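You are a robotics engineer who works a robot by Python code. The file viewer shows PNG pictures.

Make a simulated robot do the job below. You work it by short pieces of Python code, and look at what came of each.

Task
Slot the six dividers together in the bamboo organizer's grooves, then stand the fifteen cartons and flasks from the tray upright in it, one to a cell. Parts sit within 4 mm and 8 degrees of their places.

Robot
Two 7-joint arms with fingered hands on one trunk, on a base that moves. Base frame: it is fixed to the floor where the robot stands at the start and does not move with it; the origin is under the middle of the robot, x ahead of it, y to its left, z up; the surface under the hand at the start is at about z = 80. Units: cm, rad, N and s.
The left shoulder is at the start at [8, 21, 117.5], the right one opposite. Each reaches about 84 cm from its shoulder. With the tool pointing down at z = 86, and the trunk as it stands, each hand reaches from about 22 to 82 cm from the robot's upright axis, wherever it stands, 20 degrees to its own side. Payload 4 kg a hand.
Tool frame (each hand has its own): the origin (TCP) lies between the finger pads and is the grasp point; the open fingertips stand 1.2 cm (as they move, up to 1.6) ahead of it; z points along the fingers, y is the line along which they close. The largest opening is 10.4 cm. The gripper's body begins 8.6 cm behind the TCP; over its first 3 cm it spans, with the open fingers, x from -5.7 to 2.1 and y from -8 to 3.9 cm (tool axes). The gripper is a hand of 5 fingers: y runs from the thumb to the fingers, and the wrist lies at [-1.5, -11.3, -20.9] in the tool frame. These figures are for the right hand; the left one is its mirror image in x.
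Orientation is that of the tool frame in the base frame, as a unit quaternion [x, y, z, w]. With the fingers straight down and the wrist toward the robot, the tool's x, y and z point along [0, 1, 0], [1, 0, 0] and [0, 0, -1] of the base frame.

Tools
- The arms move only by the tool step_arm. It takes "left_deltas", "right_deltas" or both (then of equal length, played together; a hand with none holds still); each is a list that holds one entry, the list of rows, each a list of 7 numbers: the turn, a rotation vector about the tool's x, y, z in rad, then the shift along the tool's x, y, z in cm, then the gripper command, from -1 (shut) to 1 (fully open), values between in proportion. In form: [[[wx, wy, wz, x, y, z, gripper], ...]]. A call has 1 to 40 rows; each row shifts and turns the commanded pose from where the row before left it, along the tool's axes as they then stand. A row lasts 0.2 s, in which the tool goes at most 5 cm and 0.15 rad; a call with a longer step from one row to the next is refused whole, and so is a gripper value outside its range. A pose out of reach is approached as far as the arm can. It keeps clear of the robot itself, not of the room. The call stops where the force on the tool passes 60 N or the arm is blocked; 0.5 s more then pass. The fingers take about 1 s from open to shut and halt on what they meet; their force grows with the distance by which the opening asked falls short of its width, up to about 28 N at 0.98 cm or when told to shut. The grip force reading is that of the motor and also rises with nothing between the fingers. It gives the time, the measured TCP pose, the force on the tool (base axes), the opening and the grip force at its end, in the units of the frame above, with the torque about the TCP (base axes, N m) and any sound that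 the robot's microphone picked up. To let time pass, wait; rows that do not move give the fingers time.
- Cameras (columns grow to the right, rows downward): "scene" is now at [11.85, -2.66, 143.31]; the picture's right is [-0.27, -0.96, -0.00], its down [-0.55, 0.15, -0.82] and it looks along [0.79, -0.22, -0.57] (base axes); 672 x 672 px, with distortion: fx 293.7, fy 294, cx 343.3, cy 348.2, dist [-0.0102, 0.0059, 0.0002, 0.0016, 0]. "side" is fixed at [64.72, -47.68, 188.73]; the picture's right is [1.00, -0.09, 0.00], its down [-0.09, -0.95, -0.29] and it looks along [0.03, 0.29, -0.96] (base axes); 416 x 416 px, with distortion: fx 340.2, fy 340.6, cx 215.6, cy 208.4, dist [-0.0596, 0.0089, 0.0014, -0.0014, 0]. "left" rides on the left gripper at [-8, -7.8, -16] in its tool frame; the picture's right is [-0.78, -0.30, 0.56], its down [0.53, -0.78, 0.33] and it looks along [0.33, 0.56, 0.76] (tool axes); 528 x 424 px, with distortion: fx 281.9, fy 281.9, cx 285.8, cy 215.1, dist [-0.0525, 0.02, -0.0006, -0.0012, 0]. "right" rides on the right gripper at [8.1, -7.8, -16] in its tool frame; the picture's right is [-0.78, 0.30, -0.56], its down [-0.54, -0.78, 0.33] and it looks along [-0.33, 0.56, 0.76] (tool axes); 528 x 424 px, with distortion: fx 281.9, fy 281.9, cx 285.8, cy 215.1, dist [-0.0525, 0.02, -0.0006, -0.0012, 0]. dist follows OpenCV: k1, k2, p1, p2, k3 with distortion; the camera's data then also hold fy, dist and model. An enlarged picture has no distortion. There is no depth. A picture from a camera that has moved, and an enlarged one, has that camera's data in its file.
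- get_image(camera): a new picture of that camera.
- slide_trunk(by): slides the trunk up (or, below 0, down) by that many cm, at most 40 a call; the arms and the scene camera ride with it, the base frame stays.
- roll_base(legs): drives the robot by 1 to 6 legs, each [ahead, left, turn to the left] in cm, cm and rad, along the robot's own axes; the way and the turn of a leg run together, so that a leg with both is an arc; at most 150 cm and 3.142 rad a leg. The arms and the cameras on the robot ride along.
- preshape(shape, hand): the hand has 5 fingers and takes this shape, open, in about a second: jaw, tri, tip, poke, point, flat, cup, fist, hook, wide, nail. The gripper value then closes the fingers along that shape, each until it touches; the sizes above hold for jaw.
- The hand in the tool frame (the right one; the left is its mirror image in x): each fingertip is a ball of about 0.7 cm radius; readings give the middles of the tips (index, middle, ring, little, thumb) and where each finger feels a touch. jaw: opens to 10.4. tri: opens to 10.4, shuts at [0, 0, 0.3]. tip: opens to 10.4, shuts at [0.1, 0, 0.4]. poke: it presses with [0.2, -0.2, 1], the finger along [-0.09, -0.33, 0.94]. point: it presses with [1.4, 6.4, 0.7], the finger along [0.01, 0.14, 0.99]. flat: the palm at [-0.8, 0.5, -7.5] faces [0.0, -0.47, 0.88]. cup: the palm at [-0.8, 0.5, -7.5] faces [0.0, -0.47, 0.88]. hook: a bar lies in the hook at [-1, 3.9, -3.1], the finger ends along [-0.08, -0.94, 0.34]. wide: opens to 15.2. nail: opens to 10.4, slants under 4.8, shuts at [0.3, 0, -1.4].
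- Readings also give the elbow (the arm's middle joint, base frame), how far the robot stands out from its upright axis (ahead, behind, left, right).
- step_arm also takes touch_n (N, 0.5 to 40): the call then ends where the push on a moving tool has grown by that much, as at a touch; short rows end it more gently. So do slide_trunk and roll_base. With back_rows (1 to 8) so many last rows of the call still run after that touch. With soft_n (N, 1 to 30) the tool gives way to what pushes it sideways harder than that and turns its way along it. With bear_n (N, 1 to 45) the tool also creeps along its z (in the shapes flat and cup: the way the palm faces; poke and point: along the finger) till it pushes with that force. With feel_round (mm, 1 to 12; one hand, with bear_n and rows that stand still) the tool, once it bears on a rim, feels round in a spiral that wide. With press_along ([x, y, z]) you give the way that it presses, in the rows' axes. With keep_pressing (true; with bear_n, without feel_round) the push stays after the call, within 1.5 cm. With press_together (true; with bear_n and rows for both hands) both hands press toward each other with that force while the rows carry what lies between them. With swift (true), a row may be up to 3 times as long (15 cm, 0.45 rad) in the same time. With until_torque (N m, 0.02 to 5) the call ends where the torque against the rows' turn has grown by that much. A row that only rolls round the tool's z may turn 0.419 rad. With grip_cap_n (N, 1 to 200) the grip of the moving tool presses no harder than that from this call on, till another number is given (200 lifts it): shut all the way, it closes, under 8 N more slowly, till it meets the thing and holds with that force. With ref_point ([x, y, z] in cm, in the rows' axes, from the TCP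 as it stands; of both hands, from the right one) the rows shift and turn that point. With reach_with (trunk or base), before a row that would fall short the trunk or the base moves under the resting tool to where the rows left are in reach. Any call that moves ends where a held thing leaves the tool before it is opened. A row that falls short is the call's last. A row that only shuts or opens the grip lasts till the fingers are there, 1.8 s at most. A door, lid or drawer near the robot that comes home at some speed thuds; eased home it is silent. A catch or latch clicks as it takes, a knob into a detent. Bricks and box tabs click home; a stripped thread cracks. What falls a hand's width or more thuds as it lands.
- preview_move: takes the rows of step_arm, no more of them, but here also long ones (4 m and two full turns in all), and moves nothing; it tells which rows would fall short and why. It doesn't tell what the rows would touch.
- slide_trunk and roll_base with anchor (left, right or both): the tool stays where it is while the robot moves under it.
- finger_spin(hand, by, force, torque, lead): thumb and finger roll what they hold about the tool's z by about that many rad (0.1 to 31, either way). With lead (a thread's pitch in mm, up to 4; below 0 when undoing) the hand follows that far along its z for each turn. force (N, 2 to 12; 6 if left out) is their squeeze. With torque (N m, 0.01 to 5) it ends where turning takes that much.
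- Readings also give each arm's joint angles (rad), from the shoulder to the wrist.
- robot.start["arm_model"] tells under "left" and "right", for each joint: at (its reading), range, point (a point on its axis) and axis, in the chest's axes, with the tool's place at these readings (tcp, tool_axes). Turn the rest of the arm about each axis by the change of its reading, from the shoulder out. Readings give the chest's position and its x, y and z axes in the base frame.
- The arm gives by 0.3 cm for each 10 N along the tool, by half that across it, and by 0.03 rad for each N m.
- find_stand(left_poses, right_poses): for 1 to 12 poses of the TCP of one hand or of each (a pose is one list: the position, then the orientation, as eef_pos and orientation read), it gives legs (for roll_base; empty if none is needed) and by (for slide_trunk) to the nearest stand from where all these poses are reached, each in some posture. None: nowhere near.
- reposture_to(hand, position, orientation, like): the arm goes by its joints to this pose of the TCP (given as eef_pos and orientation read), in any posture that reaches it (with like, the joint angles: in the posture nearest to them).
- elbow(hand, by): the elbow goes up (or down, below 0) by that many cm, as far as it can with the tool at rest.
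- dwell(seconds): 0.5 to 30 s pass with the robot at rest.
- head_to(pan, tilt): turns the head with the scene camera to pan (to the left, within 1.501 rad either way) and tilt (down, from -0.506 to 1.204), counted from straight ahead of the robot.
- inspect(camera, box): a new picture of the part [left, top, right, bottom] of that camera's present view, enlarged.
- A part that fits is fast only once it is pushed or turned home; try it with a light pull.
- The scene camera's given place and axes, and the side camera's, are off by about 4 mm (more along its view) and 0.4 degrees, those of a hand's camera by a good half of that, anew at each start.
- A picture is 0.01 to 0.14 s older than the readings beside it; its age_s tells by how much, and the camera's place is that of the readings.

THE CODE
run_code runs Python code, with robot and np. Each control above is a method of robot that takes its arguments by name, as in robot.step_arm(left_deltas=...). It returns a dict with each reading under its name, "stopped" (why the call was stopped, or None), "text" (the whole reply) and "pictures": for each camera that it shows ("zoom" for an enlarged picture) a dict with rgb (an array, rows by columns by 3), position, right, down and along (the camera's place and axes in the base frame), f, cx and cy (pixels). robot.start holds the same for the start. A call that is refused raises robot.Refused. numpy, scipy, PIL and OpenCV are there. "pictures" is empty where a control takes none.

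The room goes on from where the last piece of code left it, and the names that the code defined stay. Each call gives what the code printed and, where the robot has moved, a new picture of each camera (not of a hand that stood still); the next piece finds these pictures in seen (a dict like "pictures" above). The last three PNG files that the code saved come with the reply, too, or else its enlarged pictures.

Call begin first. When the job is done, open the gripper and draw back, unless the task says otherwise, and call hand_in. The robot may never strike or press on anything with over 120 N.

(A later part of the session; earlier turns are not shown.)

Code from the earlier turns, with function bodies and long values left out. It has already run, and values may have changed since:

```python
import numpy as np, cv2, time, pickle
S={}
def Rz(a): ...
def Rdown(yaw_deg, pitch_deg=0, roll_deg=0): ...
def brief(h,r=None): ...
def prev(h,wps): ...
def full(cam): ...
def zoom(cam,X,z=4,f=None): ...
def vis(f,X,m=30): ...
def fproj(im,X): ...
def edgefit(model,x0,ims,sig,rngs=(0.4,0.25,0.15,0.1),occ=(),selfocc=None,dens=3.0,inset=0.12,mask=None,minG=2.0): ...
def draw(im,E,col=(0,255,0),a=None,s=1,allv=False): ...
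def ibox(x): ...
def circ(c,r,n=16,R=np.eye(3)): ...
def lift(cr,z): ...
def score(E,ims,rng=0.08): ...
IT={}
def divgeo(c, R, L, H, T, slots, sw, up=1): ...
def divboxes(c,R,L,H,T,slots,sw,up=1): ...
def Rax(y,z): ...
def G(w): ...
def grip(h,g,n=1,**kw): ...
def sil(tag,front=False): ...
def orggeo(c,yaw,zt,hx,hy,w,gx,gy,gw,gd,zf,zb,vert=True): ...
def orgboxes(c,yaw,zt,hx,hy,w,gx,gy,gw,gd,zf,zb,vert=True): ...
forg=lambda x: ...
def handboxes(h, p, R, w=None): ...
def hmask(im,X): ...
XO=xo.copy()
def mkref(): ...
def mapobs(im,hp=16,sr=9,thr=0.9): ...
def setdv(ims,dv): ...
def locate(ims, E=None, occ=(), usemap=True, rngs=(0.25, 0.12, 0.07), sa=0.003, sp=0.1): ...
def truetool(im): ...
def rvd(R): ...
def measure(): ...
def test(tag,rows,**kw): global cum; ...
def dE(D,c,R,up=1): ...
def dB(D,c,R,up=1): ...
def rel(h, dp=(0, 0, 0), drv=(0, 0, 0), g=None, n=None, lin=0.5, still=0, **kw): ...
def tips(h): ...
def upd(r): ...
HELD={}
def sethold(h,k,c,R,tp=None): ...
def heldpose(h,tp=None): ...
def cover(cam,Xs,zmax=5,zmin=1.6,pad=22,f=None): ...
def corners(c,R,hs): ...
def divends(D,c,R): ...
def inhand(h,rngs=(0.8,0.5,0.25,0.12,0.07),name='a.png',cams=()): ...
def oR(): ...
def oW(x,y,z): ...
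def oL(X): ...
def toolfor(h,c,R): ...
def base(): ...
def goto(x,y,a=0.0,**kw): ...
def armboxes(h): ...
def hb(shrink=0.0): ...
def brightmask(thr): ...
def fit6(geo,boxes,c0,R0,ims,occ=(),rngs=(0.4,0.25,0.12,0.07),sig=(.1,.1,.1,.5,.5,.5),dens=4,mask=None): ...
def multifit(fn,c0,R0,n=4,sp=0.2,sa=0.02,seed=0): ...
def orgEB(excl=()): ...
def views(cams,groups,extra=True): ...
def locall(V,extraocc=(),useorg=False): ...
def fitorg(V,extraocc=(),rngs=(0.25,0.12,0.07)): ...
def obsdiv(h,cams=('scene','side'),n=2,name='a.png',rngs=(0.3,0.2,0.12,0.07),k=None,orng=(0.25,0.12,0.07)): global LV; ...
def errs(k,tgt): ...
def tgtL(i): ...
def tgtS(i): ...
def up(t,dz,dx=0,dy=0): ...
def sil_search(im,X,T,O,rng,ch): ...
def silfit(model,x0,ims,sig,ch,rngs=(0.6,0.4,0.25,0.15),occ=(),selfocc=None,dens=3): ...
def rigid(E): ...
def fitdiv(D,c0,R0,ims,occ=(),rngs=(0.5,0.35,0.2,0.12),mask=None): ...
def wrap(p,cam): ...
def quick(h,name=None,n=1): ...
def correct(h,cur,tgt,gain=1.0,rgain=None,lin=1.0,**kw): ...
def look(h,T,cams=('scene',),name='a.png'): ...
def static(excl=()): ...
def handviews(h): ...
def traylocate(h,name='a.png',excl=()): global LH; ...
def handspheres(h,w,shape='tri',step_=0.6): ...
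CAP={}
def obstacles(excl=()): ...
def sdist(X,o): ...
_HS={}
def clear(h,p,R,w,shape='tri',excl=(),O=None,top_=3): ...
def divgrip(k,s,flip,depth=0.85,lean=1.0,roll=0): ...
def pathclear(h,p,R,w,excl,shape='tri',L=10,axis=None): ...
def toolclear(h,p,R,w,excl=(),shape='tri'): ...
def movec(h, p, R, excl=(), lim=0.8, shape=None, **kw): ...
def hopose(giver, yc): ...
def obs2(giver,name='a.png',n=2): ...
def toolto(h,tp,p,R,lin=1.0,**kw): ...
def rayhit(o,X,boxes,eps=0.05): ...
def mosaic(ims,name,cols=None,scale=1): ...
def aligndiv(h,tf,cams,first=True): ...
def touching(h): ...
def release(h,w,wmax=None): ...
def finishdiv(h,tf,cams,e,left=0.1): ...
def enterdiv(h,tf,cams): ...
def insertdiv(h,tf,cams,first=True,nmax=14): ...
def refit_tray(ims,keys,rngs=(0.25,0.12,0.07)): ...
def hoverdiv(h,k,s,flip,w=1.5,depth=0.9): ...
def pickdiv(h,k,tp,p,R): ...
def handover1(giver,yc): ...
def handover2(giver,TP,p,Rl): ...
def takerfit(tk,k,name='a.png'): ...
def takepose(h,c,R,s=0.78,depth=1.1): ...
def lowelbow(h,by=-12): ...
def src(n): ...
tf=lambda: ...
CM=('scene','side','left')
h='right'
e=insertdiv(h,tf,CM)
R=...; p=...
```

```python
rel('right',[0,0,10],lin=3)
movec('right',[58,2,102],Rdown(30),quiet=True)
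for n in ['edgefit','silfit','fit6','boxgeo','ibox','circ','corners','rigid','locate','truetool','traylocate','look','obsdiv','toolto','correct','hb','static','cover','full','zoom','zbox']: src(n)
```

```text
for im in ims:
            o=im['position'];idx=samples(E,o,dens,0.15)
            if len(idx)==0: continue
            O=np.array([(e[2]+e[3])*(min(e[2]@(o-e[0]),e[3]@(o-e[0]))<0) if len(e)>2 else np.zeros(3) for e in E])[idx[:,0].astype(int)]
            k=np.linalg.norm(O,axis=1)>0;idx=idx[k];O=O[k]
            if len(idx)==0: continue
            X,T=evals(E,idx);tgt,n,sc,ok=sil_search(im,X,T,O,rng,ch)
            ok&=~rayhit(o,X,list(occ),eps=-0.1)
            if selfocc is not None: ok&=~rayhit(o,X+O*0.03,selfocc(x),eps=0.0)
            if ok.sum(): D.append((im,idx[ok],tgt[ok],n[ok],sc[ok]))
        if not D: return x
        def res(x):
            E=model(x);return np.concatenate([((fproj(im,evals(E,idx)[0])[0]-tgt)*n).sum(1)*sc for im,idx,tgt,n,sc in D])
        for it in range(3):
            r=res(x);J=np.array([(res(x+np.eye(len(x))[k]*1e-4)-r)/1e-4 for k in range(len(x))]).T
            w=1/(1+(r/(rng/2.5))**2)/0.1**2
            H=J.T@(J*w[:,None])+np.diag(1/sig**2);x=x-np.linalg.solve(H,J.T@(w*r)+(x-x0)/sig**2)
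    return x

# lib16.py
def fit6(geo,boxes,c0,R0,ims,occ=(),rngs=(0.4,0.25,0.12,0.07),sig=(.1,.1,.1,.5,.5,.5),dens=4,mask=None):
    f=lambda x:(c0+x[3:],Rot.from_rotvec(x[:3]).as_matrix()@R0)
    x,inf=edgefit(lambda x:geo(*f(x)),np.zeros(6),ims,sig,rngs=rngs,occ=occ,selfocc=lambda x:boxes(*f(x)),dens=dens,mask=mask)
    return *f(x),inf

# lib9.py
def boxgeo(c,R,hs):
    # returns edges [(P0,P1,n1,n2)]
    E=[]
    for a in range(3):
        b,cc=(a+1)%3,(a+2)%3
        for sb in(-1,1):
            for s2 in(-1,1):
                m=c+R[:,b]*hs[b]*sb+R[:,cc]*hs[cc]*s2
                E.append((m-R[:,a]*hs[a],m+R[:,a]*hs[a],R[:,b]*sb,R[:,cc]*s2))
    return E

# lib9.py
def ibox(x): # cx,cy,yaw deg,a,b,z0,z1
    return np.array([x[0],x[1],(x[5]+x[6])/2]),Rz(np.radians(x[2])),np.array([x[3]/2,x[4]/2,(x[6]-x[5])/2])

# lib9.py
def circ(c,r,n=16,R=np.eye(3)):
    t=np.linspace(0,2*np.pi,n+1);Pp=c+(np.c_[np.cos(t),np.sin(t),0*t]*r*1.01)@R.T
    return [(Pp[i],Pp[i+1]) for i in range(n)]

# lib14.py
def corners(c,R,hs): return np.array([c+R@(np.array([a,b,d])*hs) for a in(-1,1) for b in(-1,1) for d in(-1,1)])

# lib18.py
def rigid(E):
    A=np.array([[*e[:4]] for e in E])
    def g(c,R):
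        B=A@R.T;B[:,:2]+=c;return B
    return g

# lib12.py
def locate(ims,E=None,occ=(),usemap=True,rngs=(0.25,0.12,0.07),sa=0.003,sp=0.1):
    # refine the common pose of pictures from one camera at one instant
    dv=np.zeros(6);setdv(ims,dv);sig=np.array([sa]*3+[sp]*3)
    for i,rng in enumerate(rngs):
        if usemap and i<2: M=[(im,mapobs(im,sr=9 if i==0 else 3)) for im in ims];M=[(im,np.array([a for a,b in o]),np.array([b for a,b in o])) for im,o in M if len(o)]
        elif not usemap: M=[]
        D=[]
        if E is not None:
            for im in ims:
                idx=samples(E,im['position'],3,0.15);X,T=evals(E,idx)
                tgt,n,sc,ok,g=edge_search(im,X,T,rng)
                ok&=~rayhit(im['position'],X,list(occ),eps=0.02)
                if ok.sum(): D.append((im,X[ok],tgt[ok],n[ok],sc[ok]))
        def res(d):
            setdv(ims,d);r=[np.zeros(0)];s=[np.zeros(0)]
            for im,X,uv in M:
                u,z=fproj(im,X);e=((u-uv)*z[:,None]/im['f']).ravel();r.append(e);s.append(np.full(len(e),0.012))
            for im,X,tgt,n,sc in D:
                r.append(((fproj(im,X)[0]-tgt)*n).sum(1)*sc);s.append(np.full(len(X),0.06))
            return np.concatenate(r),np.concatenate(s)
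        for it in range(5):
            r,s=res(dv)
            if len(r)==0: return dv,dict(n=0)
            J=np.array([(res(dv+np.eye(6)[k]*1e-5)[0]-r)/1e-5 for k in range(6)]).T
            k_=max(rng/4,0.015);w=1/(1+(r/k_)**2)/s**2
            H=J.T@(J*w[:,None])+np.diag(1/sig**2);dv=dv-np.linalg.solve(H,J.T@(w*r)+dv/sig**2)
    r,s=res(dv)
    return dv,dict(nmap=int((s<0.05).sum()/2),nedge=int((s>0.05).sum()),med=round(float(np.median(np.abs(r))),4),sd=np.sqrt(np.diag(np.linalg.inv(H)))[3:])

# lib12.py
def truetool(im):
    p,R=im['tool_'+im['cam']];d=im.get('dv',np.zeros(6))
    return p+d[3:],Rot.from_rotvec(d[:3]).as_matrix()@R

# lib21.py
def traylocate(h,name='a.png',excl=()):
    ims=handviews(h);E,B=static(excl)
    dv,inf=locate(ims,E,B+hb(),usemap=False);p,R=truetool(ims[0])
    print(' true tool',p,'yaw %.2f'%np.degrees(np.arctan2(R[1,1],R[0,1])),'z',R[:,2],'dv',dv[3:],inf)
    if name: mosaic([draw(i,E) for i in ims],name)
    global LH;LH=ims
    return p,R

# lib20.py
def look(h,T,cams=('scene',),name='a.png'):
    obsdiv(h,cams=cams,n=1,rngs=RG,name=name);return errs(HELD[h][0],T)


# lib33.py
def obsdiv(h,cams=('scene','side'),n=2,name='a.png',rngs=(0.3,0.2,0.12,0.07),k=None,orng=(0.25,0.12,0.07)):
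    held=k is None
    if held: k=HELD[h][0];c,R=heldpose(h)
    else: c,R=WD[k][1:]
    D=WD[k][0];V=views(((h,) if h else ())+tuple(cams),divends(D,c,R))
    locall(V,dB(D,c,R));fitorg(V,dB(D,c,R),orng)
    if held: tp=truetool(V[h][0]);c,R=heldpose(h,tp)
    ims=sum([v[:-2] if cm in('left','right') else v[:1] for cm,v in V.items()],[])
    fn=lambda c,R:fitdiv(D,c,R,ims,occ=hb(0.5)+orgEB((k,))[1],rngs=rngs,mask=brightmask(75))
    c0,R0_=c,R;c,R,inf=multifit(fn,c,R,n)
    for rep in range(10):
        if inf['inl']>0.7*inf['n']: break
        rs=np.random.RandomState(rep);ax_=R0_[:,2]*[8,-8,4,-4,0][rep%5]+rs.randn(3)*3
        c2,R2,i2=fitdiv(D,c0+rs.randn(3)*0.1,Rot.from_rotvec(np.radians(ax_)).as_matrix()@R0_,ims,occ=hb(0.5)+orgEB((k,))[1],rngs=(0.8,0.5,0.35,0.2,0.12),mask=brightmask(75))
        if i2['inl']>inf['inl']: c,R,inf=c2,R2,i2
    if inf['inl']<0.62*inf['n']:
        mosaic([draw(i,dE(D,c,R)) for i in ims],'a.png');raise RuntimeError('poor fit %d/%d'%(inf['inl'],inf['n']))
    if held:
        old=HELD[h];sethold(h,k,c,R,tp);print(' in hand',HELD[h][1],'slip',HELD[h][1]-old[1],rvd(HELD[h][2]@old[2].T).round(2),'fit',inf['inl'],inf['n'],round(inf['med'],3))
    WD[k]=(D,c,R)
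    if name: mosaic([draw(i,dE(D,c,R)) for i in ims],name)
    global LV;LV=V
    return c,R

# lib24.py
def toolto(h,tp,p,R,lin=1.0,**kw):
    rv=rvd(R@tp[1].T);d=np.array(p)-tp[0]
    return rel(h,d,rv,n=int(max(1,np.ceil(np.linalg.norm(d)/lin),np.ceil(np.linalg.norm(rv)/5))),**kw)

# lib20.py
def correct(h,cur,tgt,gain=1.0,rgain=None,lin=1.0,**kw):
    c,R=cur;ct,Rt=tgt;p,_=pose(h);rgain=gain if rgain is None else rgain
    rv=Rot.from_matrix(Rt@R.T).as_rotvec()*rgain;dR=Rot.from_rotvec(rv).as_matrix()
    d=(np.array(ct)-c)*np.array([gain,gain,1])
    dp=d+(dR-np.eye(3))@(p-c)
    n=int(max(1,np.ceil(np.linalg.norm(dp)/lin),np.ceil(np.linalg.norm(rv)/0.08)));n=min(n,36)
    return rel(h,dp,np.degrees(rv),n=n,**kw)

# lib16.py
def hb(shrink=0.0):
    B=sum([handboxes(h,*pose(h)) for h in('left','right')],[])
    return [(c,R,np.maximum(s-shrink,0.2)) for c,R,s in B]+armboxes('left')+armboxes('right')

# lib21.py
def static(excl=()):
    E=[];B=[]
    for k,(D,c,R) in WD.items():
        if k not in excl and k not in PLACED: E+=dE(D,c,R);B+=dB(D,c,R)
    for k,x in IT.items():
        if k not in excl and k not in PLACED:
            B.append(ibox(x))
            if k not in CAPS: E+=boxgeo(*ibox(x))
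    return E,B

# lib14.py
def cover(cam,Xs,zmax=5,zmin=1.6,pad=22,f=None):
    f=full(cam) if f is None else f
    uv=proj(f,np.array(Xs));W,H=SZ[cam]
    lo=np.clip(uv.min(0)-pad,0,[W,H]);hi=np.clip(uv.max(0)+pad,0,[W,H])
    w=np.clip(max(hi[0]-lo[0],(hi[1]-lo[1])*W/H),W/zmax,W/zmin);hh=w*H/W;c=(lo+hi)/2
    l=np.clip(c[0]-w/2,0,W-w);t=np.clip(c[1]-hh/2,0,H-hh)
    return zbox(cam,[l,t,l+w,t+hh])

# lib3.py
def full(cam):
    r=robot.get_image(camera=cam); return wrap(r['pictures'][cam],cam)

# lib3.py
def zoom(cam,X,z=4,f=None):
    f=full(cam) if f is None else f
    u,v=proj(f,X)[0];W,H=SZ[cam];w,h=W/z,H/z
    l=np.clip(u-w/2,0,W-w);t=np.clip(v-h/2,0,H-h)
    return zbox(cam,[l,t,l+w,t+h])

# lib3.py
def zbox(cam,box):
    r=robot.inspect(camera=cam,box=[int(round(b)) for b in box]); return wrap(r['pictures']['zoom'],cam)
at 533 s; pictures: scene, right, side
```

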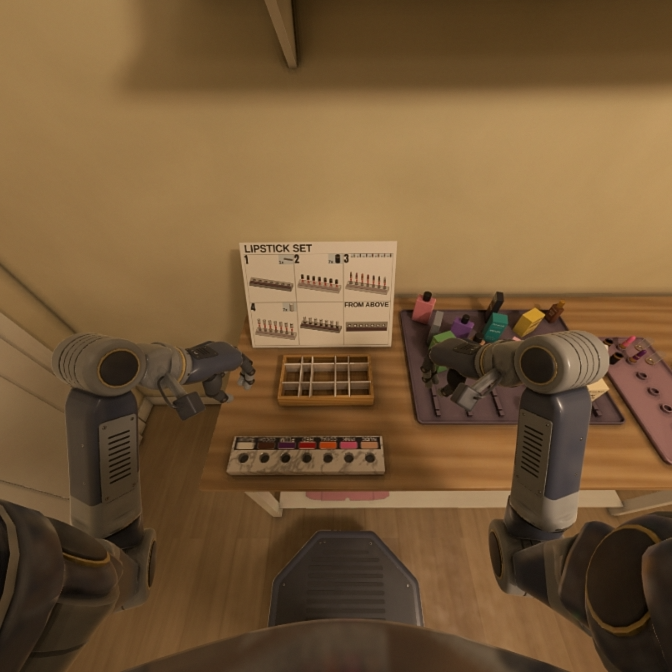

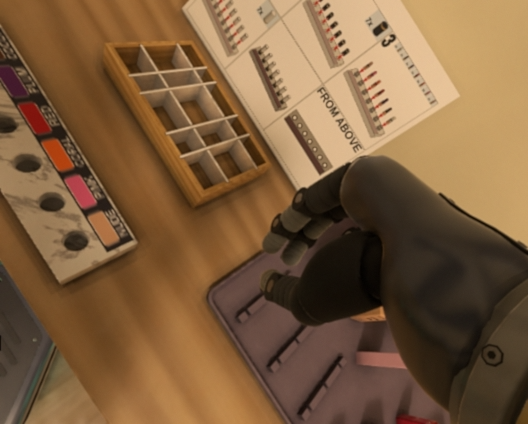

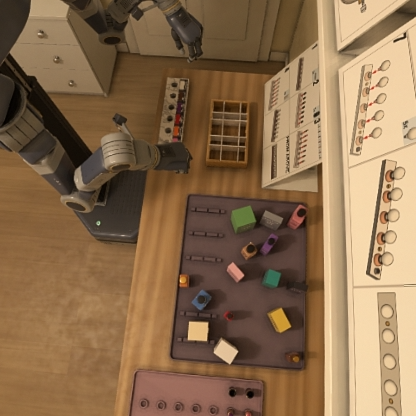

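```python
open('lib34.py','w').write('''
CELL={'black':('far','A'),'red':('far','B'),'grey':('far','C'),'brown':('far','D'),'pink':('far','E'),'white':('mid','A'),'purple':('mid','B'),'green':('mid','C'),'rose':('mid','D'),'cream':('mid','E'),'teal':('near','A'),'orange':('near','B'),'yellow':('near','C'),'tan':('near','D'),'blue':('near','E')}
def cellbox(k):
    r,c=CELL[k];t=0.155
    xs={'far':(XO[7]+t,XO[4]),'mid':(XO[8]+t,XO[7]-t),'near':(-XO[4],XO[8]-t)}[r]
    ys={'A':(XO[9]+t,XO[5]),'B':(XO[10]+t,XO[9]-t),'C':(XO[11]+t,XO[10]-t),'D':(XO[12]+t,XO[11]-t),'E':(-XO[5],XO[12]-t)}[c]
    return np.mean(xs),np.mean(ys),xs[1]-xs[0],ys[1]-ys[0]
def normit(k):
    # make a the size along the organizer's x
    x=np.array(IT[k],float);_,_,sx,sy=cellbox(k)
    if (x[3]>x[4])!=(sx>sy): x[2]+=90;x[3],x[4]=x[4],x[3]
    x[2]=(x[2]+90)%180-90;IT[k]=x
def placedit(k):
    x=IT[k].copy();cx,cy,_,_=cellbox(k);x[:2]=oW(cx,cy,0)[:2];x[2]=XO[2];d=XO[15]-x[5];x[5]+=d;x[6]+=d;return x
def itobs(k,x):
    O=[(k,'b',ibox(x))]
    if k in CAP: O.append((k+'cap','c',(x[:2],CAP[k][0],x[6],x[6]+CAP[k][1])))
    return O
def ittop(k,x): return x[6]+(CAP[k][1] if k in CAP else 0)
def grasp(k,x,ryaw,depth=0.9,off=0,pitch=0):
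    # tool pose for the item at x; ryaw = hand's yaw less the item's
    R=Rdown(x[2]+ryaw,pitch);side=Rdown(x[2]+ryaw)[:,0]
    p=np.array([x[0],x[1],ittop(k,x)-depth])+side*off-R[:,2]*0.35
    w=2*CAP[k][0]-0.15 if k in CAP else (x[3] if abs(np.cos(np.radians(ryaw)))>0.7 else x[4])
    return p,R,w
def sweep(h,p,R,w,shape='tri',L=8):
    key=(h,round(w,2),shape)
    if key not in _HS: _HS[key]=handspheres(h,w,shape)
    C,N=_HS[key];X=p+C[:,:3]@R.T
    return X,C[:,3]
def dmin(X,r,O): return min(float((sdist(X,o)-r).min()) for o in O)
''')
exec(open('lib34.py').read())
IT['grey'][5]=80.6
for k in IT:
    normit(k);IT[k][5]=80.6;print(k,np.round(IT[k],2),np.round(cellbox(k),2),'play',np.round(np.array(cellbox(k)[2:])-IT[k][3:5],2))
import time
KS=list(CELL);ST=[o for o in obstacles(tuple(KS))]
RNG={'right':(-50,100),'left':(-100,50)}
CAND={}
t0=time.time()
for k in KS:
    x=IT[k];xp=placedit(k);L=[]
    for h in('left','right'):
        for py in ((range(-90,91,15)) if k in CAP else (-90,0,90)):
            if not RNG[h][0]<=py<=RNG[h][1]: continue
            for fl in(0,180):
                ty=(x[2]+py+fl+180)%360-180
                if not RNG[h][0]<=ty<=RNG[h][1]: continue
                face=0 if k in CAP else (x[4] if py==0 else x[3])
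                if k not in CAP and face<3: continue
                for off in ((0,) if face<4.5 else (0,-0.8,0.8)):
                  for depth in (0.9,):
                    p,R,w=grasp(k,x,py+fl,depth,off);X,r=sweep(h,p,R,w+1.2)
                    ct=[dmin(X,r,itobs(j,IT[j])) if j!=k else 9 for j in KS];s1=dmin(X,r,ST)
                    p,R,w=grasp(k,xp,py,depth,off);X,r=sweep(h,p,R,w+0.7)
                    co=[dmin(X,r,itobs(j,placedit(j))) if j!=k else 9 for j in KS];s2=dmin(X,r,ST)
                    L.append(((h,py,fl,round(ty),off,depth),np.array(ct),np.array(co),min(s1,s2)))
    CAND[k]=L
print(time.time()-t0,{k:len(v) for k,v in CAND.items()})
N=1<<15;M=((np.arange(N)[:,None]>>np.arange(15))&1).astype(bool)
BEST=np.zeros((N,15));ARG=np.zeros((N,15),int)
for i,k in enumerate(KS):
    v=np.array([np.minimum(np.where(M,co,ct).min(1),s) for g,ct,co,s in CAND[k]]);BEST[:,i]=v.max(0);ARG[:,i]=v.argmax(0)
cost=np.exp(-np.minimum(BEST,1.5)*3)
V=np.full(N,1e9);V[N-1]=0;NX=np.zeros(N,int)
for s in range(N-2,-1,-1):
    c=np.where(M[s],1e9,cost[s]+V[s|(1<<np.arange(15))]);NX[s]=c.argmin();V[s]=c.min()
s=0
while s!=N-1:
    i=NX[s];k=KS[i];g,ct,co,st=CAND[k][ARG[s,i]];v=np.where(M[s],co,ct);j=v.argmin()
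    print(k,CELL[k],g,round(BEST[s,i],2),KS[j],'org' if M[s][j] else 'tray');s|=1<<i
```

```text
green [ 78.5   -7.77 -67.19   5.33   5.8   80.6   90.53] [0.78 0.84 5.58 6.07] play [0.26 0.27]
grey [87.39 -7.15 69.32  1.94  5.87 80.6  89.96] [4.98 0.84 2.2  6.07] play [0.27 0.2 ]
teal [ 88.18 -25.15 -15.26   3.52   3.99  80.6   89.13] [-4.2   9.23  3.76  4.3 ] play [0.25 0.31]
pink [ 77.21 -24.28  45.14   1.9    4.93  80.6   91.1 ] [ 4.98 -8.79  2.2   5.18] play [0.3  0.25]
black [ 95.88 -27.11  75.1    1.94   4.    80.6   90.52] [4.98 9.23 2.2  4.3 ] play [0.26 0.3 ]
yellow [ 90.98 -36.75  31.11   3.49   5.83  80.6   87.56] [-4.2   0.84  3.76  6.07] play [0.27 0.24]
white [ 75.97 -46.22 -29.45   5.35   4.    80.6   90.1 ] [0.78 9.23 5.58 4.3 ] play [0.24 0.3 ]
cream [ 67.79 -41.53   1.11   5.32   4.92  80.6   88.52] [ 0.78 -8.79  5.58  5.18] play [0.26 0.26]
rose [95.95 -5.17 62.91  5.3   3.17 80.6  89.15] [ 0.78 -4.2   5.58  3.38] play [0.28 0.21]
purple [ 87.05 -14.71  59.01   5.3    2.45  80.6   88.58] [0.78 5.47 5.58 2.58] play [0.28 0.13]
tan [ 81.14 -17.11  37.89   3.29   3.13  80.6   87.42] [-4.2  -4.2   3.76  3.38] play [0.47 0.25]
red [ 76.21 -36.82  53.24   1.87   2.34  80.6   86.92] [4.98 5.47 2.2  2.58] play [0.33 0.24]
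blue [ 68.02 -32.93 -35.6    3.72   4.91  80.6   86.8 ] [-4.2  -8.79  3.76  5.18] play [0.04 0.27]
orange [ 62.15 -27.8   89.5    3.45   2.35  80.6   85.3 ] [-4.2   5.47  3.76  2.58] play [0.31 0.23]
brown [ 95.2  -46.8  -80.     1.95   3.1   80.6   87.  ] [ 4.98 -4.2   2.2   3.38] play [0.25 0.28]
1.505850076675415 {'black': 1, 'red': 16, 'grey': 3, 'brown': 17, 'pink': 6, 'white': 5, 'purple': 16, 'green': 9, 'rose': 16, 'cream': 12, 'teal': 3, 'orange': 16, 'yellow': 7, 'tan': 16, 'blue': 16}
red ('far', 'B') ('left', -90, 0, -37, 0, 0.9) 3.41 blue tray
black ('far', 'A') ('right', 0, 0, 75, 0, 0.9) 2.04 red org
brown ('far', 'D') ('left', -90, 180, 10, 0, 0.9) 2.8 red org
grey ('far', 'C') ('right', 0, 0, 69, 0.8, 0.9) 2.09 red org
orange ('near', 'B') ('left', -90, 0, 0, 0, 0.9) 2.02 blue tray
teal ('near', 'A') ('left', 0, 0, -15, 0, 0.9) 2.32 orange org
white ('mid', 'A') ('right', 90, 0, 61, 0, 0.9) 1.71 black org
tan ('near', 'D') ('left', 45, 180, -97, 0, 0.9) 2.6 pink tray
yellow ('near', 'C') ('left', 0, 0, 31, 0, 0.9) 1.6 white org
green ('mid', 'C') ('left', -90, 180, 23, -0.8, 0.9) 1.35 white org
blue ('near', 'E') ('left', -15, 0, -51, 0, 0.9) 1.92 tan org
cream ('mid', 'E') ('left', -90, 0, -89, 0, 0.9) 1.54 green org
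purple ('mid', 'B') ('right', 0, 0, 59, 0, 0.9) 0.11 green org
rose ('mid', 'D') ('left', -15, 0, 48, 0, 0.9) 0.79 green org
pink ('far', 'E') ('left', 0, 0, 45, 0, 0.9) 0.96 cream org
at 533 s; pictures: none, as the robot has not moved
```

```python
open('lib35.py','w').write('''
def plan(done=(),RNG={'right':(-40,95),'left':(-95,40)},pen_tip=0.5,force=()):
    KS=list(CELL);ST=obstacles(tuple(KS));CAND={}
    for k in KS:
        L=[]
        if k in done: CAND[k]=[(None,np.full(15,9.),np.full(15,9.),9,0)];continue
        x=IT[k];xp=placedit(k)
        for h in('left','right'):
          for py in ((range(-90,91,15)) if k in CAP else (-90,0,90)):
            if not RNG[h][0]<=py<=RNG[h][1]: continue
            for fl in(0,180):
                ty=(x[2]+py+fl+180)%360-180
                if not RNG[h][0]<=ty<=RNG[h][1]: continue
                face=0 if k in CAP else (x[4] if py==0 else x[3])
                for shape in('tri','tip'):
                 if shape=='tri' and k not in CAP and face<3: continue
                 if shape=='tip' and k not in CAP and face>=3: continue
                 for off in ((0,) if face<4.5 else (0,-0.7,0.7,-1.3,1.3) if face>5.2 else (0,-.7,.7)):
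                  for depth,pitch in ((0.9,0),(0.9,10),(0.9,-10)):
                    p,R,w=grasp(k,x,py+fl,depth,off,pitch);X,r=sweep(h,p,R,w+1.2,shape)
                    ct=[dmin(X,r,itobs(j,IT[j])) if j!=k and j not in done else 9 for j in KS];s1=dmin(X,r,ST)
                    p,R,w=grasp(k,xp,py,depth,off,pitch);X,r=sweep(h,p,R,w+0.7,shape)
                    co=[dmin(X,r,itobs(j,IT[j] if j in done else placedit(j))) if j!=k else 9 for j in KS];s2=dmin(X,r,ST)
                    pen=(pen_tip if shape=='tip' else 0)*0.3+abs(off)*0.03+abs(pitch)*0.004+0.0001*(abs(py)+abs(ty))
                    L.append(((h,shape,py,fl,round(ty),off,pitch),np.array(ct),np.array(co),min(s1,s2),pen))
        CAND[k]=L
    N=1<<15;M=((np.arange(N)[:,None]>>np.arange(15))&1).astype(bool)
    cost=np.zeros((N,15));ARG=np.zeros((N,15),int)
    for i,k in enumerate(KS):
        v=np.array([np.exp(-3*np.minimum(np.minimum(np.where(M,co,ct).min(1),s),2.0))+pen for g,ct,co,s,pen in CAND[k]]);cost[:,i]=v.min(0);ARG[:,i]=v.argmin(0)
    V=np.full(N,1e9);V[N-1]=0;NX=np.zeros(N,int)
    for s in range(N-2,-1,-1):
        c=np.where(M[s],1e9,cost[s]+V[s|(1<<np.arange(15))]);NX[s]=c.argmin();V[s]=c.min()
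    s=sum(1<<KS.index(k) for k in done);out=[];force=list(force);print('cost',V[s])
    while s!=N-1:
        i=KS.index(force.pop(0)) if force else NX[s];k=KS[i];g,ct,co,st,pen=CAND[k][ARG[s,i]];v=np.where(M[s],co,ct);j=v.argmin()
        print(k,CELL[k],g,round(min(v[j],st),2),KS[j],'org' if M[s][j] else 'tray');s|=1<<i;out.append((k,g))
    return out
''')
exec(open('lib35.py').read())
t0=time.time();PLAN=plan();print(time.time()-t0);PLAN2=plan(pen_tip=5)
```

```text
cost 0.5950760444591807
red ('far', 'B') ('left', 'tri', -45, 0, 8, 0, 0) 2.77 cream tray
black ('far', 'A') ('right', 'tri', 0, 0, 75, 0, 0) 2.04 red org
brown ('far', 'D') ('left', 'tri', 0, 0, -80, 0, 0) 2.79 yellow tray
grey ('far', 'C') ('right', 'tri', 0, 0, 69, 0, 0) 1.82 purple tray
tan ('near', 'D') ('right', 'tri', 45, 0, 83, 0, 0) 1.9 purple tray
blue ('near', 'E') ('left', 'tri', -15, 0, -51, 0, 0) 1.92 tan org
cream ('mid', 'E') ('left', 'tri', -90, 0, -89, 0, 0) 1.84 blue org
orange ('near', 'B') ('right', 'tri', -30, 0, 60, 0, 0) 2.0 tan org
teal ('near', 'A') ('left', 'tri', 0, 0, -15, 0, 0) 2.32 orange org
yellow ('near', 'C') ('left', 'tri', 0, 0, 31, 0, 0) 1.73 tan org
white ('mid', 'A') ('right', 'tri', 90, 0, 61, 0, 0) 1.71 black org
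green ('mid', 'C') ('left', 'tri', -90, 180, 23, 0, 0) 1.35 white org
purple ('mid', 'B') ('right', 'tip', 0, 0, 59, 0, 0) 0.78 red org
rose ('mid', 'D') ('right', 'tri', -15, 0, 48, 0, 0) 0.72 green org
pink ('far', 'E') ('right', 'tri', 0, 0, 45, 0, 0) 0.96 cream org
12.894007205963135
cost 1.07617498444654
red ('far', 'B') ('left', 'tri', -45, 0, 8, 0, 0) 2.77 cream tray
black ('far', 'A') ('right', 'tri', 0, 0, 75, 0, 0) 2.04 red org
brown ('far', 'D') ('left', 'tri', 0, 0, -80, 0, 0) 2.79 yellow tray
orange ('near', 'B') ('right', 'tri', -30, 0, 60, 0, 0) 2.0 blue tray
tan ('near', 'D') ('right', 'tri', 45, 0, 83, 0, 0) 1.9 purple tray
blue ('near', 'E') ('left', 'tri', -15, 0, -51, 0, 0) 1.92 tan org
grey ('far', 'C') ('right', 'tri', 0, 0, 69, 0, 0) 1.82 purple tray
cream ('mid', 'E') ('left', 'tri', -90, 0, -89, 0, 0) 1.84 blue org
teal ('near', 'A') ('left', 'tri', 0, 0, -15, 0, 0) 2.32 orange org
yellow ('near', 'C') ('left', 'tri', 0, 0, 31, 0, 0) 1.73 tan org
white ('mid', 'A') ('right', 'tri', 90, 0, 61, 0, 0) 1.71 black org
green ('mid', 'C') ('left', 'tri', -90, 180, 23, 0, 0) 1.35 white org
rose ('mid', 'D') ('right', 'tri', -15, 0, 48, 0, 0) 0.72 green org
pink ('far', 'E') ('right', 'tri', 0, 0, 45, 0, 0) 0.96 cream org
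purple ('mid', 'B') ('right', 'tri', 0, 0, 59, 0, 0) 0.11 green org
at 533 s; pictures: none, as the robot has not moved
```

```python
movec('right',[56,-4,103],Rdown(10),quiet=True)
movec('left',[56,42,103],Rdown(-10),quiet=True)
goto(20,-24,0)
FL=[k for k in IT if k in CAP]
f=full('scene')
ims=[zoom('scene',[*IT[k][:2],85],12,f) for k in FL]
mosaic(ims,'a.png',cols=4)
f=full('side')
ims=[zoom('side',[*IT[k][:2],85],9,f) for k in FL]
mosaic(ims,'b.png',cols=4)
```

```text
base [ 19.936 -23.688  -0.009] None
at 538 s; pictures: scene, right, left, side, a.png, b.png
```

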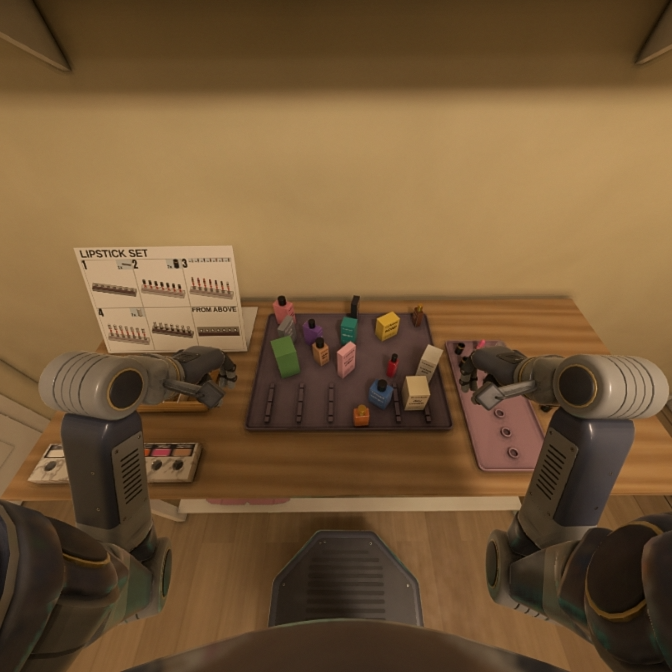

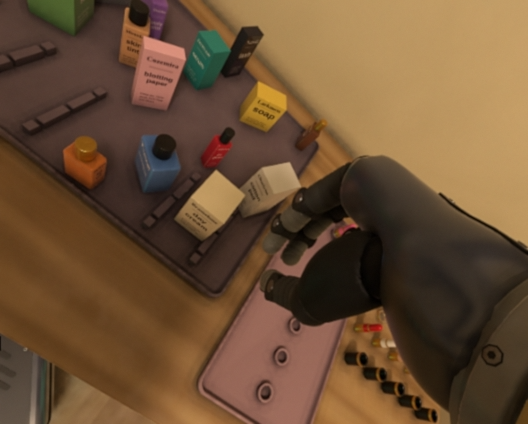

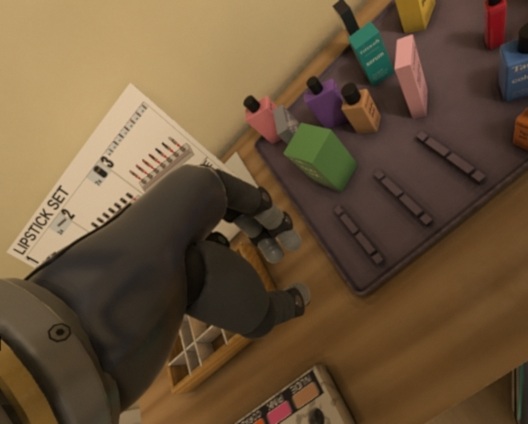

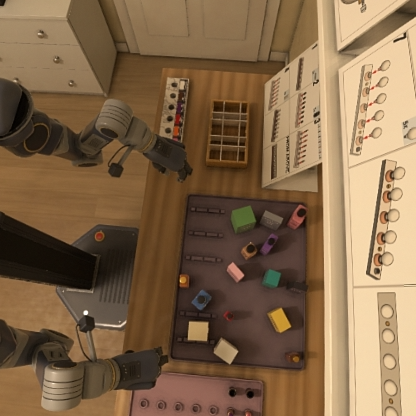

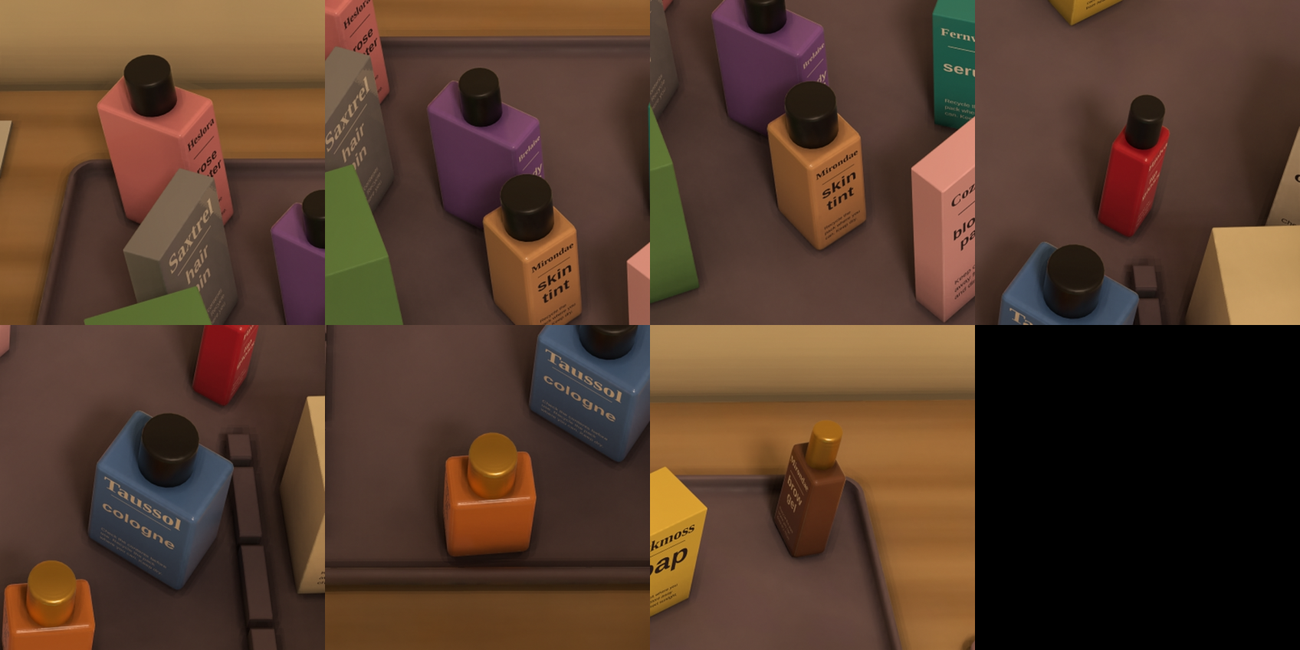

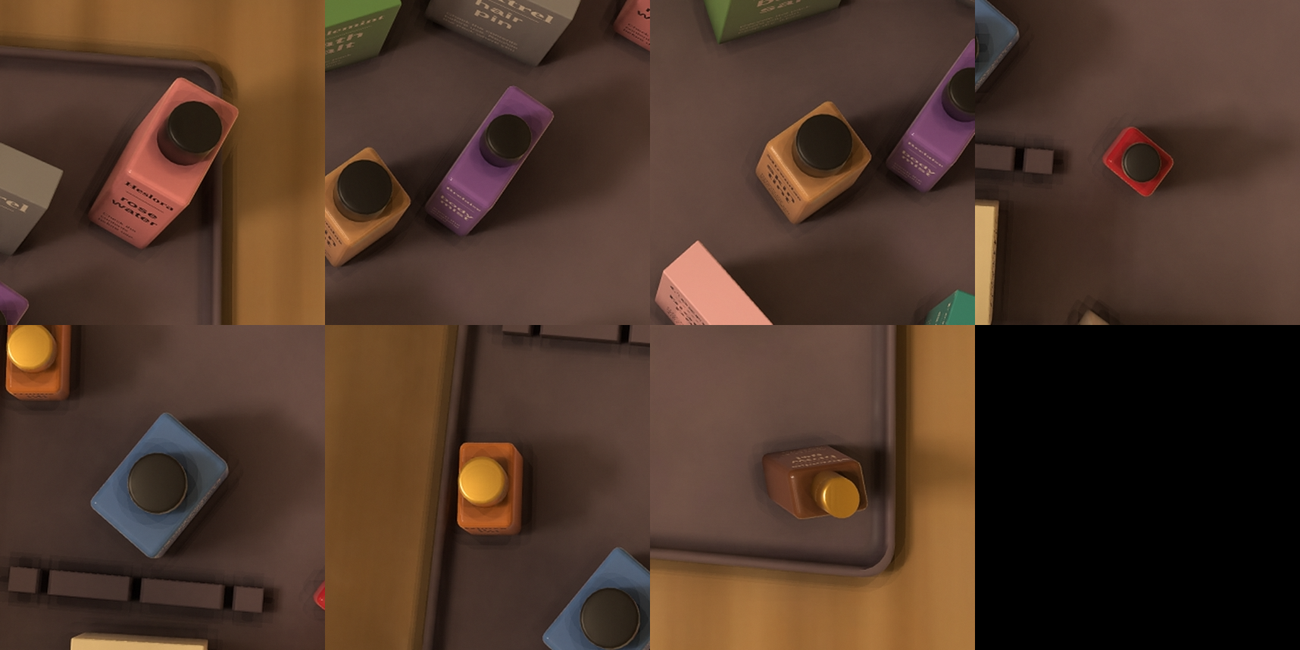

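```python
open('lib36.py','w').write('''
RC={k:0.25 for k in CAP}
def itsamples(k,d,c,R,o,dens=3,cap=True):
    # d=[a,b,h,capr,caph]; c = middle of the bottom face. rows: kind, edge data in units of the size
    ol=(o-c)@R;rc=RC.get(k,0.0);hs=np.array(d[:3])/2-rc;rows=[]
    for a in range(3):
        b,e=(a+1)%3,(a+2)%3
        for sb in(-1,1):
            for se in(-1,1):
                m=np.zeros(3);m[b]=sb;m[e]=se;v=ol-(m*hs+[0,0,d[2]/2]);v/=np.linalg.norm(v)
                f1,f2=sb*v[b],se*v[e]
                if max(f1,f2)<0.02: continue
                sil=min(f1,f2)<0
                if not sil and (rc>0 or min(f1,f2)<0.06): continue
                L=2*hs[a];ins=min(0.15,L*.2)/hs[a]
                for s in np.linspace(-1+ins,1-ins,max(2,int(L*dens))):
                    u=m.copy();u[a]=s;rows.append([0 if sil else 1,*u,*np.eye(3)[a],*m])
    if k in CAP and cap:
        t0=np.arctan2(ol[1],ol[0]);el=np.arctan2(ol[2]-d[2],np.hypot(*ol[:2]))
        if el<1.2:
          for sg in(-1,1):
            t=t0+sg*np.pi/2
            for s in np.linspace(0.1,0.85,int(d[4]*dens*1.5)): rows.append([2,np.cos(t),np.sin(t),s,0,0,1,np.cos(t),np.sin(t),0])
        for t in t0+np.pi+np.linspace(-1.4,1.4,12):
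            if cap==True: rows.append([3,np.cos(t),np.sin(t),1,-np.sin(t),np.cos(t),0,np.cos(t),np.sin(t),1])
        for t in t0+np.linspace(-1.3,1.3,10): rows.append([2,np.cos(t),np.sin(t),0,-np.sin(t),np.cos(t),0,np.cos(t),np.sin(t),0])
    return np.array(rows)
def itpts(k,d,c,R,o,A):
    rc=RC.get(k,0.0);hs=np.array(d[:3])/2-rc;kind=A[:,0];ol=(o-c)@R
    X=A[:,1:4]*hs+[0,0,d[2]/2];rr=np.where(kind==0,rc,0.)
    if (kind>=2).any():
        m=kind==2;X[m]=A[m,1:4]*[d[3],d[3],d[4]]+[0,0,d[2]]
        m=kind==3;X[m]=A[m,1:4]*[d[3]-.12,d[3]-.12,d[4]-.12]+[0,0,d[2]];rr[m]=.12
    T=A[:,4:7];n=np.cross(T,X-ol);n/=np.linalg.norm(n,axis=1,keepdims=True)+1e-9;n*=np.sign((n*A[:,7:10]).sum(1))[:,None]
    return c+(X+n*rr[:,None])@R.T,T@R.T,n@R.T
def chroma(im):
    if 'lab' not in im:
        a=cv2.GaussianBlur(np.asarray(im['rgb']).astype(np.float32),(0,0),0.9)+12;l=np.log(a);m=l.mean(2)
        im['lab']=np.dstack([m*60,(l[...,0]-l[...,1])*110,(l[...,2]-(l[...,0]+l[...,1])/2)*90]).astype(np.float32)
    return im['lab']
def colsearch(im,X,T,O,rng,minG=3.5):
    uv,z=fproj(im,X);uv2,_=fproj(im,X+T*0.01);uv3,_=fproj(im,X+O*0.01)
    t=uv2-uv;t/=np.linalg.norm(t,axis=1,keepdims=True)+1e-12;n=np.c_[-t[:,1],t[:,0]];n*=np.sign(((uv3-uv)*n).sum(1))[:,None]
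    sc=z/im['f'];K=int(np.clip(np.ceil(rng/np.median(sc)),2,70));s=np.arange(-K-1,K+1.01,0.5);B=chroma(im);pr=0
    for j in(-2,0,2):
        U=(uv[:,None,:]+n[:,None,:]*s[None,:,None]+t[:,None,:]*j).astype(np.float32)
        pr=pr+cv2.remap(B,U[...,0],U[...,1],cv2.INTER_LINEAR,borderMode=cv2.BORDER_REPLICATE)/3
    g=np.linalg.norm(pr[:,4:]-pr[:,:-4],axis=2);s2=s[2:-2]
    gw=np.minimum(g,14+0.25*g)*np.exp(-0.5*(s2/K)**2)
    pk=np.zeros_like(g,bool);pk[:,1:-1]=(g[:,1:-1]>=g[:,:-2])&(g[:,1:-1]>g[:,2:]);gw=gw*pk
    j=np.clip(gw.argmax(1),1,g.shape[1]-2);i=np.arange(len(X));a,b,c=g[i,j-1],g[i,j],g[i,j+1]
    off=s2[j]+0.5*np.clip(0.5*(a-c)/np.minimum(a-2*b+c,-1e-6),-1,1);H,W=B.shape[:2]
    inn=(uv[:,0]>3)&(uv[:,1]>3)&(uv[:,0]<W-4)&(uv[:,1]<H-4)&(z>1)
    return uv+n*off[:,None],n,sc,inn&(gw.max(1)>0)&(b>minG),inn
def itbox(d,c,R): return (c+R[:,2]*d[2]/2,R,np.array(d[:3])/2)
def itself(k,d,c,R): return [(c+R[:,2]*d[2]/2,R,np.array(d[:3])/2-RC.get(k,0)*0.7-0.03)]+([(c+R[:,2]*(d[2]+d[4]/2),R,np.array([d[3]*.75,d[3]*.75,d[4]/2-.1]))] if k in CAP else [])
def itfit(k,f,x0,sig,ims,occ=(),rngs=(0.35,0.22,0.13,0.08),cap=True,dens=3,xp=None):
    # f(x) -> d,c,R
    x=np.array(x0,float);xp=x.copy() if xp is None else np.array(xp,float);sig=np.array(sig,float);H=None
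    for rng in rngs:
        D=[];nv=0
        for im in ims:
            o=im['position'];A=itsamples(k,*f(x),o,dens,cap);X,T,O=itpts(k,*f(x),o,A)
            tgt,n,sc,ok,inn=colsearch(im,X,T,O,rng);v=~rayhit(o,X,list(occ),eps=-0.05)
            if k in CAP: v&=~rayhit(o,X,itself(k,*f(x)),eps=0)
            if 'hm' in im:
                uv=np.clip(np.round(fproj(im,X)[0]).astype(int),0,np.array(im['hm'].shape[::-1])-1);v&=~im['hm'][uv[:,1],uv[:,0]]
            nv+=(v&inn).sum();ok&=v
            if ok.sum(): D.append((im,A[ok],tgt[ok],n[ok],sc[ok]))
        if not D: return x,dict(inl=0,n=1,med=9,sd=sig,per=[])
        def res(x):
            g=f(x);return np.concatenate([((fproj(im,itpts(k,*g,im['position'],A)[0])[0]-tgt)*n).sum(1)*sc for im,A,tgt,n,sc in D])
        s0=np.concatenate([np.hypot(0.05,sc*1.5) for im,A,tgt,n,sc in D])
        for it in range(3):
            r=res(x);J=np.array([(res(x+np.eye(len(x))[j]*1e-4)-r)/1e-4 for j in range(len(x))]).T
            w=1/(1+(r/max(rng/3.5,0.025))**2)/s0**2
            H=J.T@(J*w[:,None])+np.diag(1/sig**2);x=x-np.linalg.solve(H,J.T@(w*r)+(x-xp)/sig**2)
    r=res(x);per=[];i=0
    for im,A,*_ in D: q=r[i:i+len(A)];i+=len(A);per.append('%s %d/%d'%(im['cam'],(np.abs(q)<0.04).sum(),len(q)))
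    return x,dict(inl=int((np.abs(r)<0.04).sum()),n=int(nv),med=float(np.median(np.abs(r))),sd=np.sqrt(np.diag(np.linalg.inv(H))),per=per,score=float(np.exp(-0.5*(r/0.03)**2).sum()))
def itdraw(im,k,d,c,R,occ=(),a=None,cap=True):
    a=np.asarray(im['rgb']).astype(np.uint8).copy() if a is None else a;o=im['position']
    A=itsamples(k,d,c,R,o,4,cap);X,T,O=itpts(k,d,c,R,o,A);hid=rayhit(o,X,list(occ),eps=-0.05)
    if k in CAP: hid|=rayhit(o,X,itself(k,d,c,R),eps=0)
    uv=fproj(im,X)[0]
    if 'hm' in im:
        u=np.clip(np.round(uv).astype(int),0,np.array(im['hm'].shape[::-1])-1);hid|=im['hm'][u[:,1],u[:,0]]
    for p,hd in zip(uv,hid):
        if np.abs(p).max()<5000: cv2.circle(a,(int(p[0]*16),int(p[1]*16)),16 if hd else 22,(255,60,255) if hd else (0,255,0),-1,cv2.LINE_AA,4)
    return a
def itd(k): x=IT[k];return np.array([x[3],x[4],x[6]-x[5],*(CAP[k] if k in CAP else (0,0))],float)
def itpose(k): x=IT[k];return np.array([x[0],x[1],x[5]]),Rz(np.radians(x[2]))
def itcorners(k,c,R):
    d=itd(k);return np.vstack([corners(*itbox(d,c,R)),c+R[:,2]*(d[2]+d[4])])
def others(k):
    B=[]
    for j,x in IT.items():
        if j==k or j in [v[0] for v in HELD.values()]: continue
        B.append(ibox(x))
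        if j in CAP: B.append((np.array([x[0],x[1],x[6]+CAP[j][1]/2]),np.eye(3),np.array([CAP[j][0]*.95]*2+[CAP[j][1]/2])))
    return B
def refit(k,ims,free=True,n=4,sp=0.2):
    x=IT[k];d=itd(k);cb=cellbox(k)
    f=lambda y:(y[3:],np.array([y[0],y[1],x[5]]),Rz(np.radians(y[2])))
    x0=np.r_[x[:3],d];xp=x0.copy();xp[3:5]=np.array(cb[2:])-0.27
    if not free: xp=x0.copy()
    sig=[.5,.5,8]+([.02,.02,.4,.1,.4] if free else [1e-3]*5);best=None;rs=np.random.RandomState(0)
    for i in range(n):
        y,inf=itfit(k,f,xp+(i>0)*rs.randn(8)*[sp,sp,3,0,0,.2*free,0,.1*free],sig,ims,others(k)+hb(),xp=xp)
        if best is None or inf['score']>best[1]['score']: best=(y,inf)
    return best,f
def setit(k,y):
    IT[k]=np.array([y[0],y[1],y[2],y[3],y[4],IT[k][5],IT[k][5]+y[5]])
    if k in CAP: CAP[k]=(float(y[6]),float(y[7]))
''')
exec(open('lib36.py').read())
E,B=static()
DV={}
for cm in('scene','left','right'):
    if cm=='scene':
        f=full(cm);ims=[zoom(cm,X,6,f) for X in([82,-10,85],[85,-30,85],[72,-42,85])]
    else: ims=handviews(cm)
    dv,inf=locate(ims,E,B+hb(),usemap=False);DV[cm]=dv;print(cm,dv,inf)
IT['brown'][:3]=[95.3,-46.8,-80];IT['brown'][6]=86.4;CAP['brown']=(0.78,2.25)
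IT['orange'][6]=85.45;CAP['orange']=(0.96,2.4)
F={cm:full(cm) for cm in('scene','side','left','right')}
FI={}
for k in FL:
    ims=[]
    for cm in F:
        Xs=itcorners(k,*itpose(k))
        if not vis(F[cm],Xs.mean(0),15): continue
        im=cover(cm,Xs,f=F[cm],pad=6,zmax=8)
        if cm in DV: setdv([im],DV[cm])
        ims.append(im)
    FI[k]=ims
out=[]
for k in FL:
    (y,inf),f=refit(k,FI[k],n=5);print(k,y.round(2),inf['inl'],inf['n'],inf['per']);setit(k,y)
    out+=[cv2.resize(itdraw(im,k,*f(y),others(k)+hb()),None,fx=330/im['rgb'].shape[0],fy=330/im['rgb'].shape[0],interpolation=cv2.INTER_AREA) for im in FI[k]]
mosaic(out[:12],'a.png',cols=4);mosaic(out[12:],'b.png',cols=4)
```

```text
scene [ 0.001  0.001  0.001 -0.042 -0.042  0.05 ] {'nmap': 0, 'nedge': 1349, 'med': 0.0185, 'sd': array([0.04 , 0.042, 0.037])}
left [ 0.001 -0.001 -0.001 -0.19   0.151  0.027] {'nmap': 0, 'nedge': 1127, 'med': 0.0253, 'sd': array([0.019, 0.019, 0.027])}
right [ 0.001  0.001  0.     0.036 -0.016 -0.025] {'nmap': 0, 'nedge': 1806, 'med': 0.0245, 'sd': array([0.011, 0.012, 0.019])}
rose [95.9  -5.25 63.7   5.32  3.12  8.71  1.17  2.17] 258 280 ['scene 86/87', 'side 100/111', 'left 72/82']
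purple [ 87.1  -14.68  58.88   5.32   2.32   8.1    0.95   2.17] 216 241 ['scene 80/83', 'side 59/67', 'left 77/91']
tan [ 81.16 -17.14  39.6    3.52   3.15   6.93   1.17   2.17] 318 352 ['scene 91/93', 'side 81/90', 'left 71/87', 'right 75/81']
red [ 76.18 -36.82  56.53   1.91   2.3    6.52   0.74   2.22] 237 268 ['scene 82/90', 'side 34/45', 'left 50/55', 'right 71/71']
blue [ 67.98 -32.91 -35.31   3.52   4.93   6.49   1.16   2.19] 240 312 ['scene 92/110', 'side 53/98', 'right 95/102']
orange [ 62.11 -27.8   95.2    3.52   2.33   5.1    0.98   2.1 ] 192 244 ['scene 74/88', 'side 48/76', 'right 70/78']
brown [ 95.5  -46.75 -78.69   1.93   3.11   5.86   0.74   2.2 ] 184 243 ['scene 64/80', 'side 44/72', 'right 76/89']
at 538 s; pictures: a.png, b.png
```

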